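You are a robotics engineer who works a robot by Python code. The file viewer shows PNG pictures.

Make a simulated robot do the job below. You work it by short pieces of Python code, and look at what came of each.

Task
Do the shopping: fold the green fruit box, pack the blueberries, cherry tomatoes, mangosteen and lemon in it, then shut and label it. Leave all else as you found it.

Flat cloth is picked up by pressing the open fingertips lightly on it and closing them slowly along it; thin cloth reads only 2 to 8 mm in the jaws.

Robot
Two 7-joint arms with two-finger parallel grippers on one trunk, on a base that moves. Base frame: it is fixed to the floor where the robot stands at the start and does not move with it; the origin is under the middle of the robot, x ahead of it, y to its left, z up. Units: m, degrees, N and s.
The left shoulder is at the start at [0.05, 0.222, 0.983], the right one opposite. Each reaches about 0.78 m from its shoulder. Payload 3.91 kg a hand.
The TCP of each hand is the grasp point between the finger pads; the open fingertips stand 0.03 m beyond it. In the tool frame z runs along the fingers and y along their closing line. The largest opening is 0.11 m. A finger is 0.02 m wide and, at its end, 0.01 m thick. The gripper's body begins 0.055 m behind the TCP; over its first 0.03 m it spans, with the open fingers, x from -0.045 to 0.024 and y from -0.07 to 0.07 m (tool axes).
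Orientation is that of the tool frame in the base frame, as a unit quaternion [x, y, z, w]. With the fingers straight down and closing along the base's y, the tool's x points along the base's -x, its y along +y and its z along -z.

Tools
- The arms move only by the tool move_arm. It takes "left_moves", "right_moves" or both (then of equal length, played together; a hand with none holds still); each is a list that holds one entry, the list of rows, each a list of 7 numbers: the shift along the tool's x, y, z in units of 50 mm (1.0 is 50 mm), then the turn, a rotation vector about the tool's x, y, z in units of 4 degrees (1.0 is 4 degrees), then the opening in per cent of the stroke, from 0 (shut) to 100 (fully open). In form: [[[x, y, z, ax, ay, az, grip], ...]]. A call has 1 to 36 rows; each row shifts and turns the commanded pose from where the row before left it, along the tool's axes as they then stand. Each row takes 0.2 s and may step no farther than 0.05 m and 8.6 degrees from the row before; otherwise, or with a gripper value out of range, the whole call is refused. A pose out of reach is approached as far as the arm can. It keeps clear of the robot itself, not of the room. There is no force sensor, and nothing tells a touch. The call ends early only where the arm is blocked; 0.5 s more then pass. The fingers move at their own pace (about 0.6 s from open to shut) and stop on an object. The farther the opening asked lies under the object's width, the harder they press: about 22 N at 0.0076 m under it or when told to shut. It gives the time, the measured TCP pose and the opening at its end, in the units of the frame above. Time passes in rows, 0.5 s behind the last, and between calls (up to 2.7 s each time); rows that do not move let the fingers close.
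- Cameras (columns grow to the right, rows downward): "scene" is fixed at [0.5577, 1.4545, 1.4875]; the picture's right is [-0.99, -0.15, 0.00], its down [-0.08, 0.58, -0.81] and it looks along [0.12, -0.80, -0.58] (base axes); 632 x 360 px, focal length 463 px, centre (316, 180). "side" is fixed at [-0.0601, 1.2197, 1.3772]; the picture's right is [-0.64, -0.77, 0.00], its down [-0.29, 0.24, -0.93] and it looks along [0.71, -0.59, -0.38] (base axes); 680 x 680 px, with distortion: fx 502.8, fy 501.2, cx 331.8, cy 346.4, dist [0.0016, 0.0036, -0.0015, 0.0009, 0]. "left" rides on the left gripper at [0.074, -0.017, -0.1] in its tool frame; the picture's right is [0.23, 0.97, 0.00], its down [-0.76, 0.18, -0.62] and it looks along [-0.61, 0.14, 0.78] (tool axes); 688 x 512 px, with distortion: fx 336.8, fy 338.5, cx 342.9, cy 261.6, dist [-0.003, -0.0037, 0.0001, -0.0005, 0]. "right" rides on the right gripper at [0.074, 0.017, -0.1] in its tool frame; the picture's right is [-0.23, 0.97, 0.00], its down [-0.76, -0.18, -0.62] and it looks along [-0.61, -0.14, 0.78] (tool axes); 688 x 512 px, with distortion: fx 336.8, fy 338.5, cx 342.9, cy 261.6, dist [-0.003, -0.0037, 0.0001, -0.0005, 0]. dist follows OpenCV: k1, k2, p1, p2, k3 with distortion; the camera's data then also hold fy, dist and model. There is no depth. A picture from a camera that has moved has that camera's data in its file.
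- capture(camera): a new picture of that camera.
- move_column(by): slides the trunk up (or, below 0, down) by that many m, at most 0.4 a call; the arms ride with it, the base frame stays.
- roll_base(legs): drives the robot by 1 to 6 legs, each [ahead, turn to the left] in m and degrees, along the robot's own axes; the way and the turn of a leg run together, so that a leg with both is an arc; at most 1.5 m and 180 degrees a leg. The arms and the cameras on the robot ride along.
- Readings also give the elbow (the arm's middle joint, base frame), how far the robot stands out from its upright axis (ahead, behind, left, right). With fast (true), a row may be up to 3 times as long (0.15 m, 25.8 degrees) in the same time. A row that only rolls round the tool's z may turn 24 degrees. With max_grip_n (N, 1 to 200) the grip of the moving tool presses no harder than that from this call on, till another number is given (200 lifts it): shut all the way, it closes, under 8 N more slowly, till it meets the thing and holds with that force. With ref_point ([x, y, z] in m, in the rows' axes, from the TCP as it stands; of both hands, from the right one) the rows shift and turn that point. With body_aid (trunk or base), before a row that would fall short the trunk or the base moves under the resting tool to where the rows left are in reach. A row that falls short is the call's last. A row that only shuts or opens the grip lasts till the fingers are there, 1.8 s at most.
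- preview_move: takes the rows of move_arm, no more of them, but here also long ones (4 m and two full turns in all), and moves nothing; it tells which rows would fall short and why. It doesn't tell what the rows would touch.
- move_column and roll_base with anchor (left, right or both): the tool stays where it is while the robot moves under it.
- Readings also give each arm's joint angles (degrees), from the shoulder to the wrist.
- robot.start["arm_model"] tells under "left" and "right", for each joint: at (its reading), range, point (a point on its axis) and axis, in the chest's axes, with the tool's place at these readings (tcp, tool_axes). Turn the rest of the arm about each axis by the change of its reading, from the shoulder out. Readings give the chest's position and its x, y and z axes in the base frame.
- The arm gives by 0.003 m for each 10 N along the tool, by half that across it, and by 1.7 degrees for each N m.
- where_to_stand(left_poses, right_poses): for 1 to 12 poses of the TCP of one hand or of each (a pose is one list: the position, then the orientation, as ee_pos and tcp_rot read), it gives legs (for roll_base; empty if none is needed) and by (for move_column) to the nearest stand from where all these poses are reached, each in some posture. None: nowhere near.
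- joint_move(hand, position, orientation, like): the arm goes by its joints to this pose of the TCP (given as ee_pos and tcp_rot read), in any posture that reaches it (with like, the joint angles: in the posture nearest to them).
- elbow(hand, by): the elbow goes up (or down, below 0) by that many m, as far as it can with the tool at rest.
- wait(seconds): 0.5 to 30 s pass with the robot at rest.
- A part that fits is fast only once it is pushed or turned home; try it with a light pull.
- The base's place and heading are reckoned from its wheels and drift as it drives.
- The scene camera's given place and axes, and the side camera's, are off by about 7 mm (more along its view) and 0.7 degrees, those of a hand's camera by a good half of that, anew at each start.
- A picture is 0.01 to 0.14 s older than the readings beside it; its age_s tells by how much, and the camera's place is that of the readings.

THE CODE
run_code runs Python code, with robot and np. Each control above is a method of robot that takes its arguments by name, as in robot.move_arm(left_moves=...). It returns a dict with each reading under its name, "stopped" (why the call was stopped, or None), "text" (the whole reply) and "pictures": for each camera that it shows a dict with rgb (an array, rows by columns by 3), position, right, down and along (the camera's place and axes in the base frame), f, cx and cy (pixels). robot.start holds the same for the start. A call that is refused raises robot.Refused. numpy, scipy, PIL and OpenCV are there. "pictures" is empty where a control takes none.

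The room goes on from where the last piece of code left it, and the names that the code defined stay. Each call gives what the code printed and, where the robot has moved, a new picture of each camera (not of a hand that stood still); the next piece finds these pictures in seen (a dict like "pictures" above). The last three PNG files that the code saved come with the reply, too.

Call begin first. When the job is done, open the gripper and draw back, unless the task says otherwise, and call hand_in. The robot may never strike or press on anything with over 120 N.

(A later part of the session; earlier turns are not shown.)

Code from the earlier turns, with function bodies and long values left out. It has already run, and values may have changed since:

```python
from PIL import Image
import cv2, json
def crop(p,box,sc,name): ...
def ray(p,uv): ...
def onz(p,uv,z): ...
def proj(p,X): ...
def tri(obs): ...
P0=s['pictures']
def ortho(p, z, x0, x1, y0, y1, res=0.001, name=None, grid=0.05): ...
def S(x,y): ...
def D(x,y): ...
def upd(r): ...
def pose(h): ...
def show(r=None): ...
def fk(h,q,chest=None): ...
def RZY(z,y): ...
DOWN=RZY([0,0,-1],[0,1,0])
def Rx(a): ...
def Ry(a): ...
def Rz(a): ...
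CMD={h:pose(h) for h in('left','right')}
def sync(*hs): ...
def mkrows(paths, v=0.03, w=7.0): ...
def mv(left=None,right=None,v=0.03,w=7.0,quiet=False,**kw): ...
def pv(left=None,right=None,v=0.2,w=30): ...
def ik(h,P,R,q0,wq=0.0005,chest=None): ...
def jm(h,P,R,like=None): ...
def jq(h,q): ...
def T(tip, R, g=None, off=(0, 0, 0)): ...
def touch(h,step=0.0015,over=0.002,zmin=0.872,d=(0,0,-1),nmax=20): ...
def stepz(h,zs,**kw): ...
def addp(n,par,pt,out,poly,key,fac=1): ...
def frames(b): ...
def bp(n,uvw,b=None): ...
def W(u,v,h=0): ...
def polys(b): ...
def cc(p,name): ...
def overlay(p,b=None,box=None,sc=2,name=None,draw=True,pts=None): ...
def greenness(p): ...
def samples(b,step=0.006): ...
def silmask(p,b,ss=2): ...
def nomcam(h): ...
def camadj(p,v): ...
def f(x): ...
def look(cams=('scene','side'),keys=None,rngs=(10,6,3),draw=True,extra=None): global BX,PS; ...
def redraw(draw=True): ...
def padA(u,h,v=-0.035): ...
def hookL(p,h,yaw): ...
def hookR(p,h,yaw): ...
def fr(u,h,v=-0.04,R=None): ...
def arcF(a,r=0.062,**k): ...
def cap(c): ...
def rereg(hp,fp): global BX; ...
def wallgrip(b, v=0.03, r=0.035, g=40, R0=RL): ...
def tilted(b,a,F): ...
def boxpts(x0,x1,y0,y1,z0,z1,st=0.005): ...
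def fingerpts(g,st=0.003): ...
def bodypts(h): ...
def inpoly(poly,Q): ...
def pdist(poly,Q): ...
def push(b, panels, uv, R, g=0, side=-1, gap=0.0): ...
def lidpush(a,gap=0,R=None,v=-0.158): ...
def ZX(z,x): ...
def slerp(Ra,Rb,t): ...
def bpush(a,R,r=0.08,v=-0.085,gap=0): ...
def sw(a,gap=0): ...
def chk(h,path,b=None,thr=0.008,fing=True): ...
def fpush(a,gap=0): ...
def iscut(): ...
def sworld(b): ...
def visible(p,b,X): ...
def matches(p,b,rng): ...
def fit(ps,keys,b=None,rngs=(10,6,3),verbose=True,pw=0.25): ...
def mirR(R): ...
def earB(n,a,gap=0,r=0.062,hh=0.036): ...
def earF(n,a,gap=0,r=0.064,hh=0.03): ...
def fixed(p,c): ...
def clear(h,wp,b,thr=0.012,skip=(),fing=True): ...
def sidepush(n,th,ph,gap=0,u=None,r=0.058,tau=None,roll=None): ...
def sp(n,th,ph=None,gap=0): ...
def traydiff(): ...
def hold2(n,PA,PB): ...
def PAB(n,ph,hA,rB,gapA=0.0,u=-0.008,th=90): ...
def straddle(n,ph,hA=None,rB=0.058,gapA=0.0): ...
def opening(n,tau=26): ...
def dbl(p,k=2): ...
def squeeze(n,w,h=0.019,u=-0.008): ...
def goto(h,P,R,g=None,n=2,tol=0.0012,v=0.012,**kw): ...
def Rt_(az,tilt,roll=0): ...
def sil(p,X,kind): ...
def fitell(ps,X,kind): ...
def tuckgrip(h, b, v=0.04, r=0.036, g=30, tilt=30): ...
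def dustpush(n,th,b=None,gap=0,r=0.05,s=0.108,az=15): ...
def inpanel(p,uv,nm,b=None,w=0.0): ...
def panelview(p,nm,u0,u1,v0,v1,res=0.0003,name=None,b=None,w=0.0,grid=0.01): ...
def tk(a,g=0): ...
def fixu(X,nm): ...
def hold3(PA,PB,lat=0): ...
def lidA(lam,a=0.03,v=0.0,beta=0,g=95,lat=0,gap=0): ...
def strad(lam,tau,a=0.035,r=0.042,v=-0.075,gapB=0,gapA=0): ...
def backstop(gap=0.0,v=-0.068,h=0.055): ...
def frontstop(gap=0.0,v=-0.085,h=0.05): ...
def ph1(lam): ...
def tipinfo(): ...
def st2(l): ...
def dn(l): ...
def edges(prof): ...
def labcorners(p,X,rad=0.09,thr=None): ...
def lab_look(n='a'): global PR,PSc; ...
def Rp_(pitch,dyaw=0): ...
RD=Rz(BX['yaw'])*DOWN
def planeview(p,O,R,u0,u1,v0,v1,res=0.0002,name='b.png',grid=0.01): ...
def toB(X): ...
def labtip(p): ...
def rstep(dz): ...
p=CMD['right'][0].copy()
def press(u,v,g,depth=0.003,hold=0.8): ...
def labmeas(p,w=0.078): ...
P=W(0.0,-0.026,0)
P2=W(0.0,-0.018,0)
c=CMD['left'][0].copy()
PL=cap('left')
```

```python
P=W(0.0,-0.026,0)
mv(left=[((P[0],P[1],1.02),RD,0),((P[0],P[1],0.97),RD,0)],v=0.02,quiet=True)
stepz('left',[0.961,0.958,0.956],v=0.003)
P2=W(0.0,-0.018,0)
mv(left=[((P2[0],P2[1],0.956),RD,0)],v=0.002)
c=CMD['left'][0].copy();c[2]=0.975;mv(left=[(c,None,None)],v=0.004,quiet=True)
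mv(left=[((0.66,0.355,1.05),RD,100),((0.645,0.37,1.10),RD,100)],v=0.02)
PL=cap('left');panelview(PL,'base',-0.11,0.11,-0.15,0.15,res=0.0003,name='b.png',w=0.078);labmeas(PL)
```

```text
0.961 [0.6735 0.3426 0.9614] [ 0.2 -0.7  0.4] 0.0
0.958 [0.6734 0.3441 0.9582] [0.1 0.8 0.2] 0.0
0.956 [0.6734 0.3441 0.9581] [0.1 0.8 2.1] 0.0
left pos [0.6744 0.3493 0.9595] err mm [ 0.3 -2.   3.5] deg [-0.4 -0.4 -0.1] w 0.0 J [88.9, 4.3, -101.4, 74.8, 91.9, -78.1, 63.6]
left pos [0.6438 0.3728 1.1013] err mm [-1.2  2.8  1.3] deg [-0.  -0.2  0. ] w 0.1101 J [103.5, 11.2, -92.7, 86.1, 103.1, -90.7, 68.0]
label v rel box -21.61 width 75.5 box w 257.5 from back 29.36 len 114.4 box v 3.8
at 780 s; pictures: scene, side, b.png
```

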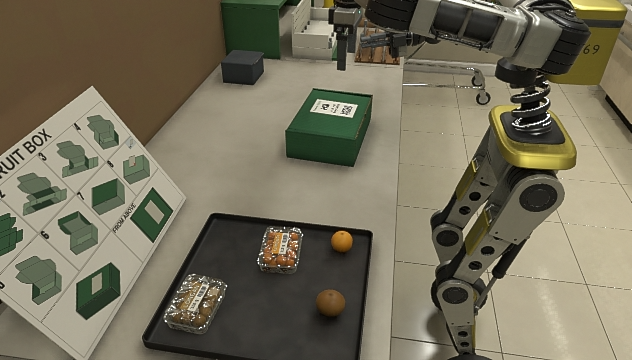

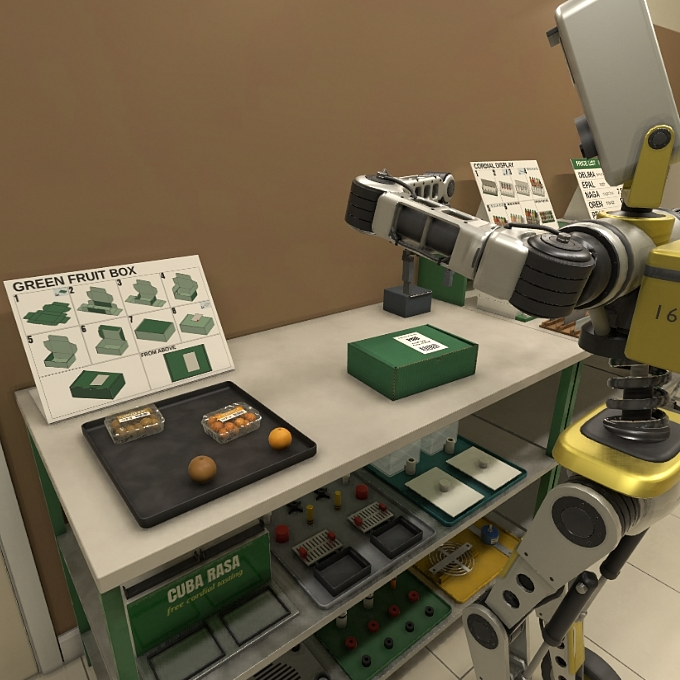

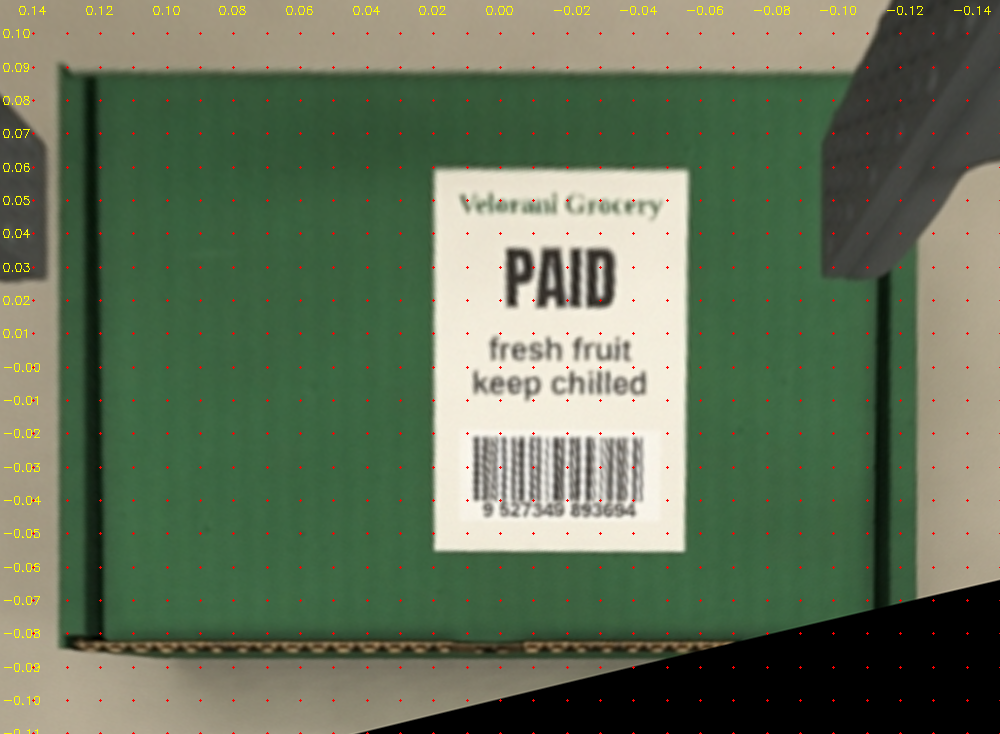

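```python
mv(left=[((0.57,0.57,1.15),DOWN,100)],v=0.03)
mv(right=[((0.60,0.05,1.06),None,100)],v=0.02)
upd(robot.wait(seconds=5))
traydiff()
a=cap('scene');b=cap('side')
Image.fromarray(np.vstack([P0['scene']['rgb'],a['rgb']]).astype(np.uint8)).resize((948,1080),Image.LANCZOS).save('a.png')
Image.fromarray(np.hstack([P0['side']['rgb'],b['rgb']]).astype(np.uint8)).save('b.png')
crop(b,(335,300,495,410),6,'c.png')
show()
```

```text
left pos [0.5664 0.5707 1.15  ] err mm [-3.6  0.7  0. ] deg [-0.2  0.  -0.3] w 0.1101 J [109.6, 51.9, -88.1, 118.0, 109.1, -99.2, 66.0]
right pos [0.5988 0.0497 1.0596] err mm [-1.2 -0.3 -0.4] deg [-0.2 -0.3 -0.3] w 0.1097 J [55.7, 104.7, -96.3, 137.1, -64.9, -34.2, 51.4]
tray [0 0] 0.839; orange [0 0] 0.771; kumq [0 0] 0.956; kiwi [0 0] 0.926; longan [0 0] 0.978; 
t 788.3 stopped None base [0.2081, 0.3772, 1.2] chest [0.21, 0.373, 1.2175] out [0.422, 0.293, 0.503, 0.577]
  left [0.5667 0.5704 1.1501] z [-0.002 -0.002 -1.   ] y [ 0.004  1.    -0.002] w 0.1101 J [109.6, 51.8, -88.1, 117.8, 109.1, -99.3, 66.1] elb [0.4361, 0.822, 1.2846]
  right [0.5986 0.0497 1.0597] z [ 0.957  0.252 -0.141] y [-0.149  0.012 -0.989] w 0.1097 J [55.7, 104.7, -96.4, 137.1, -64.9, -34.3, 51.4] elb [0.2236, -0.142, 1.2485]
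at 788 s; pictures: scene, right, left, side, a.png, b.png, c.png
```

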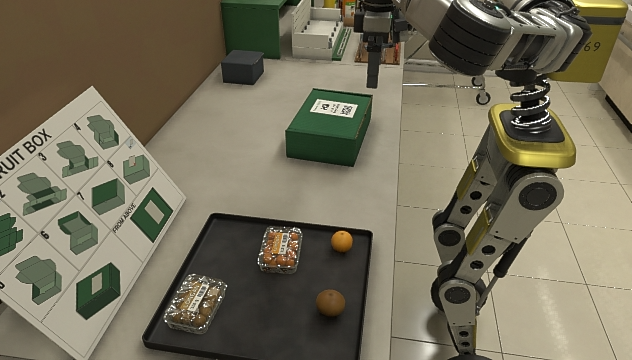

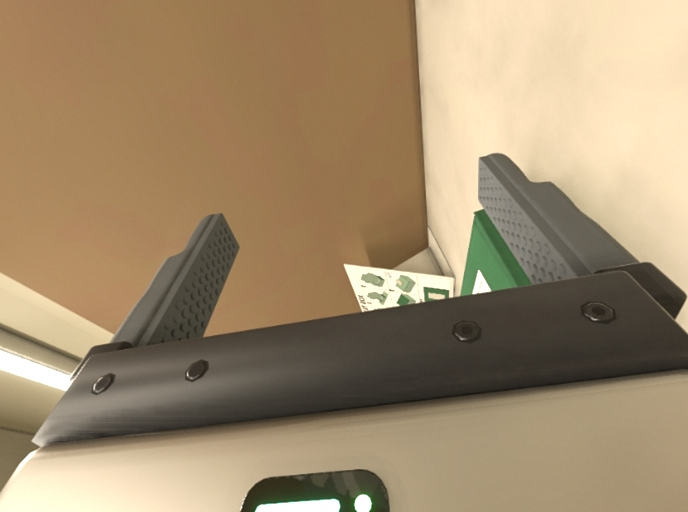

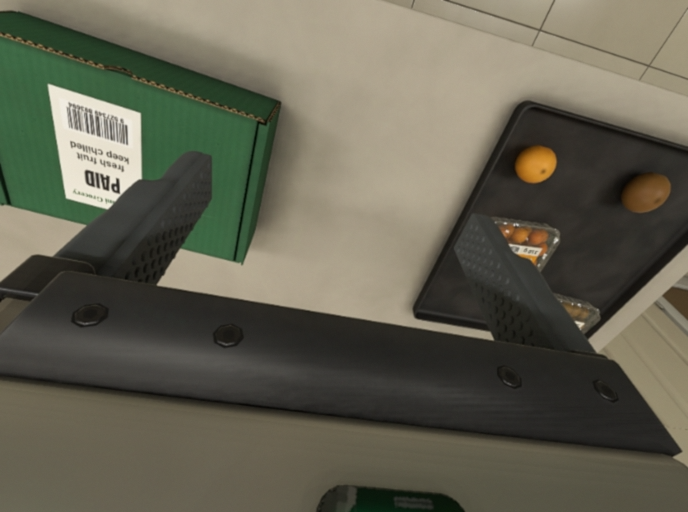

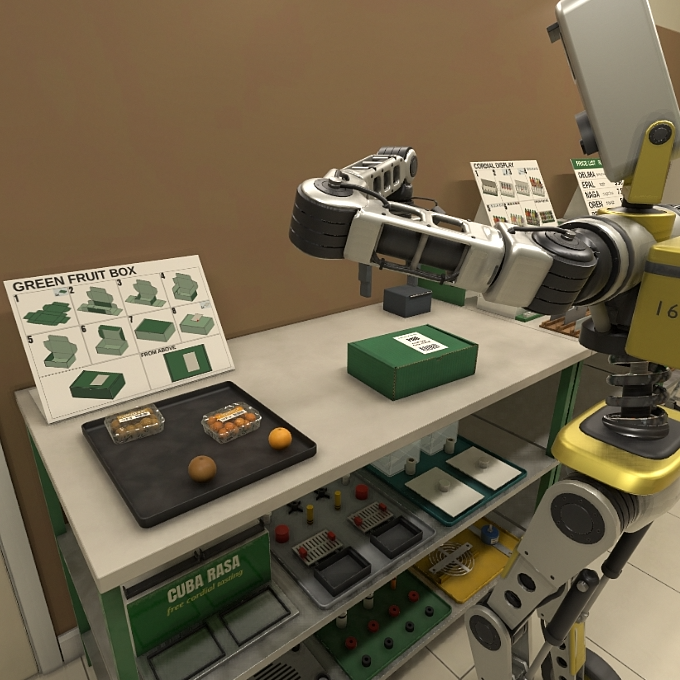

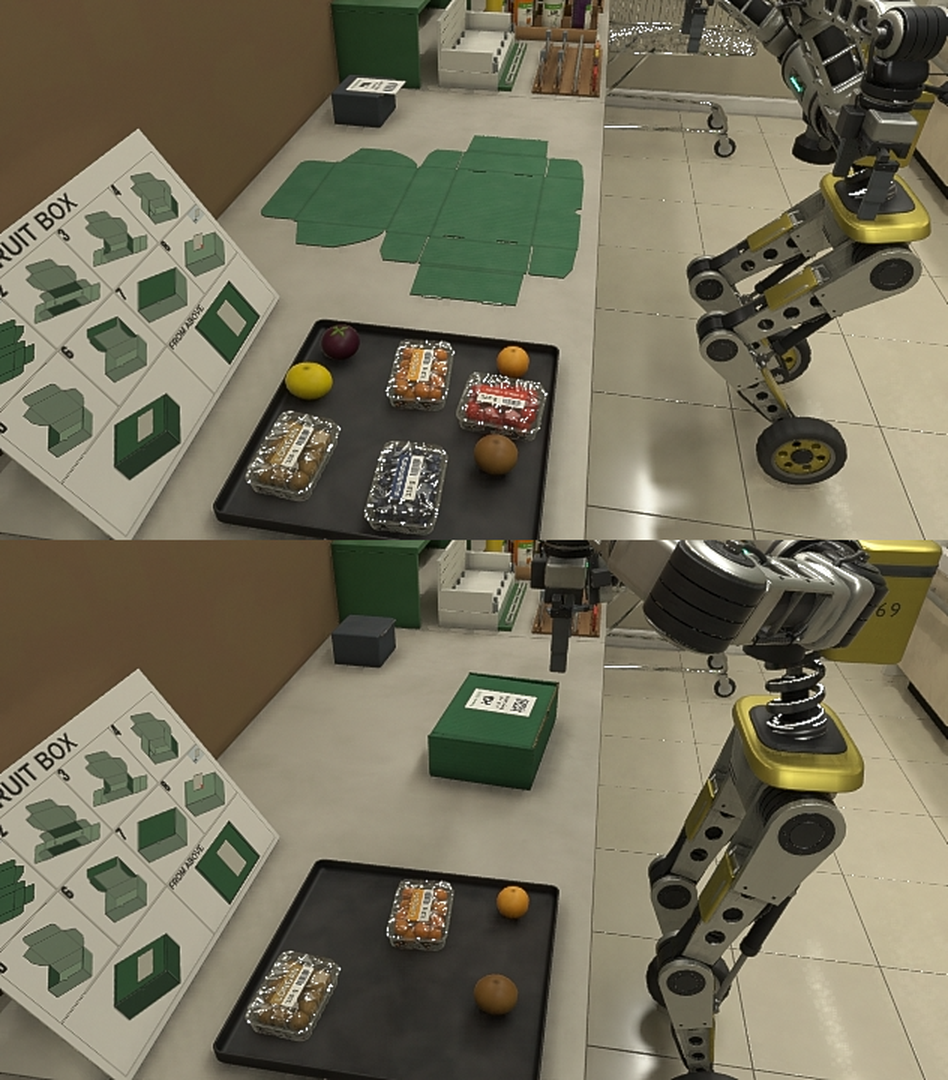

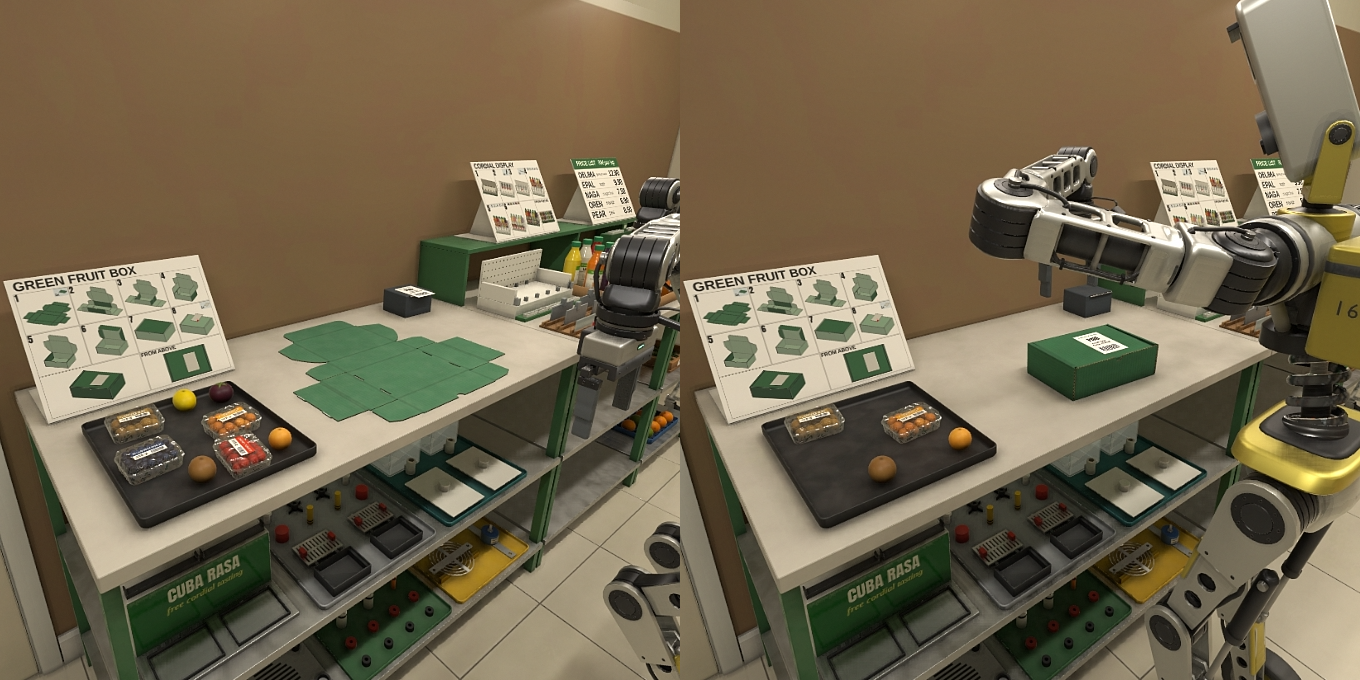

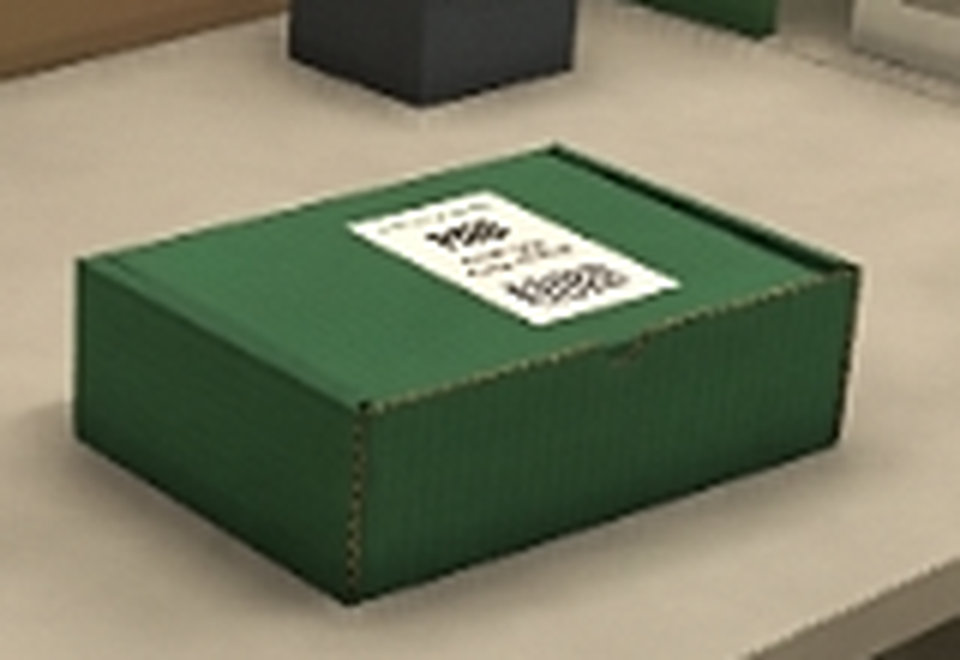

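Request:
hand_in()

```text
Handed in.
```

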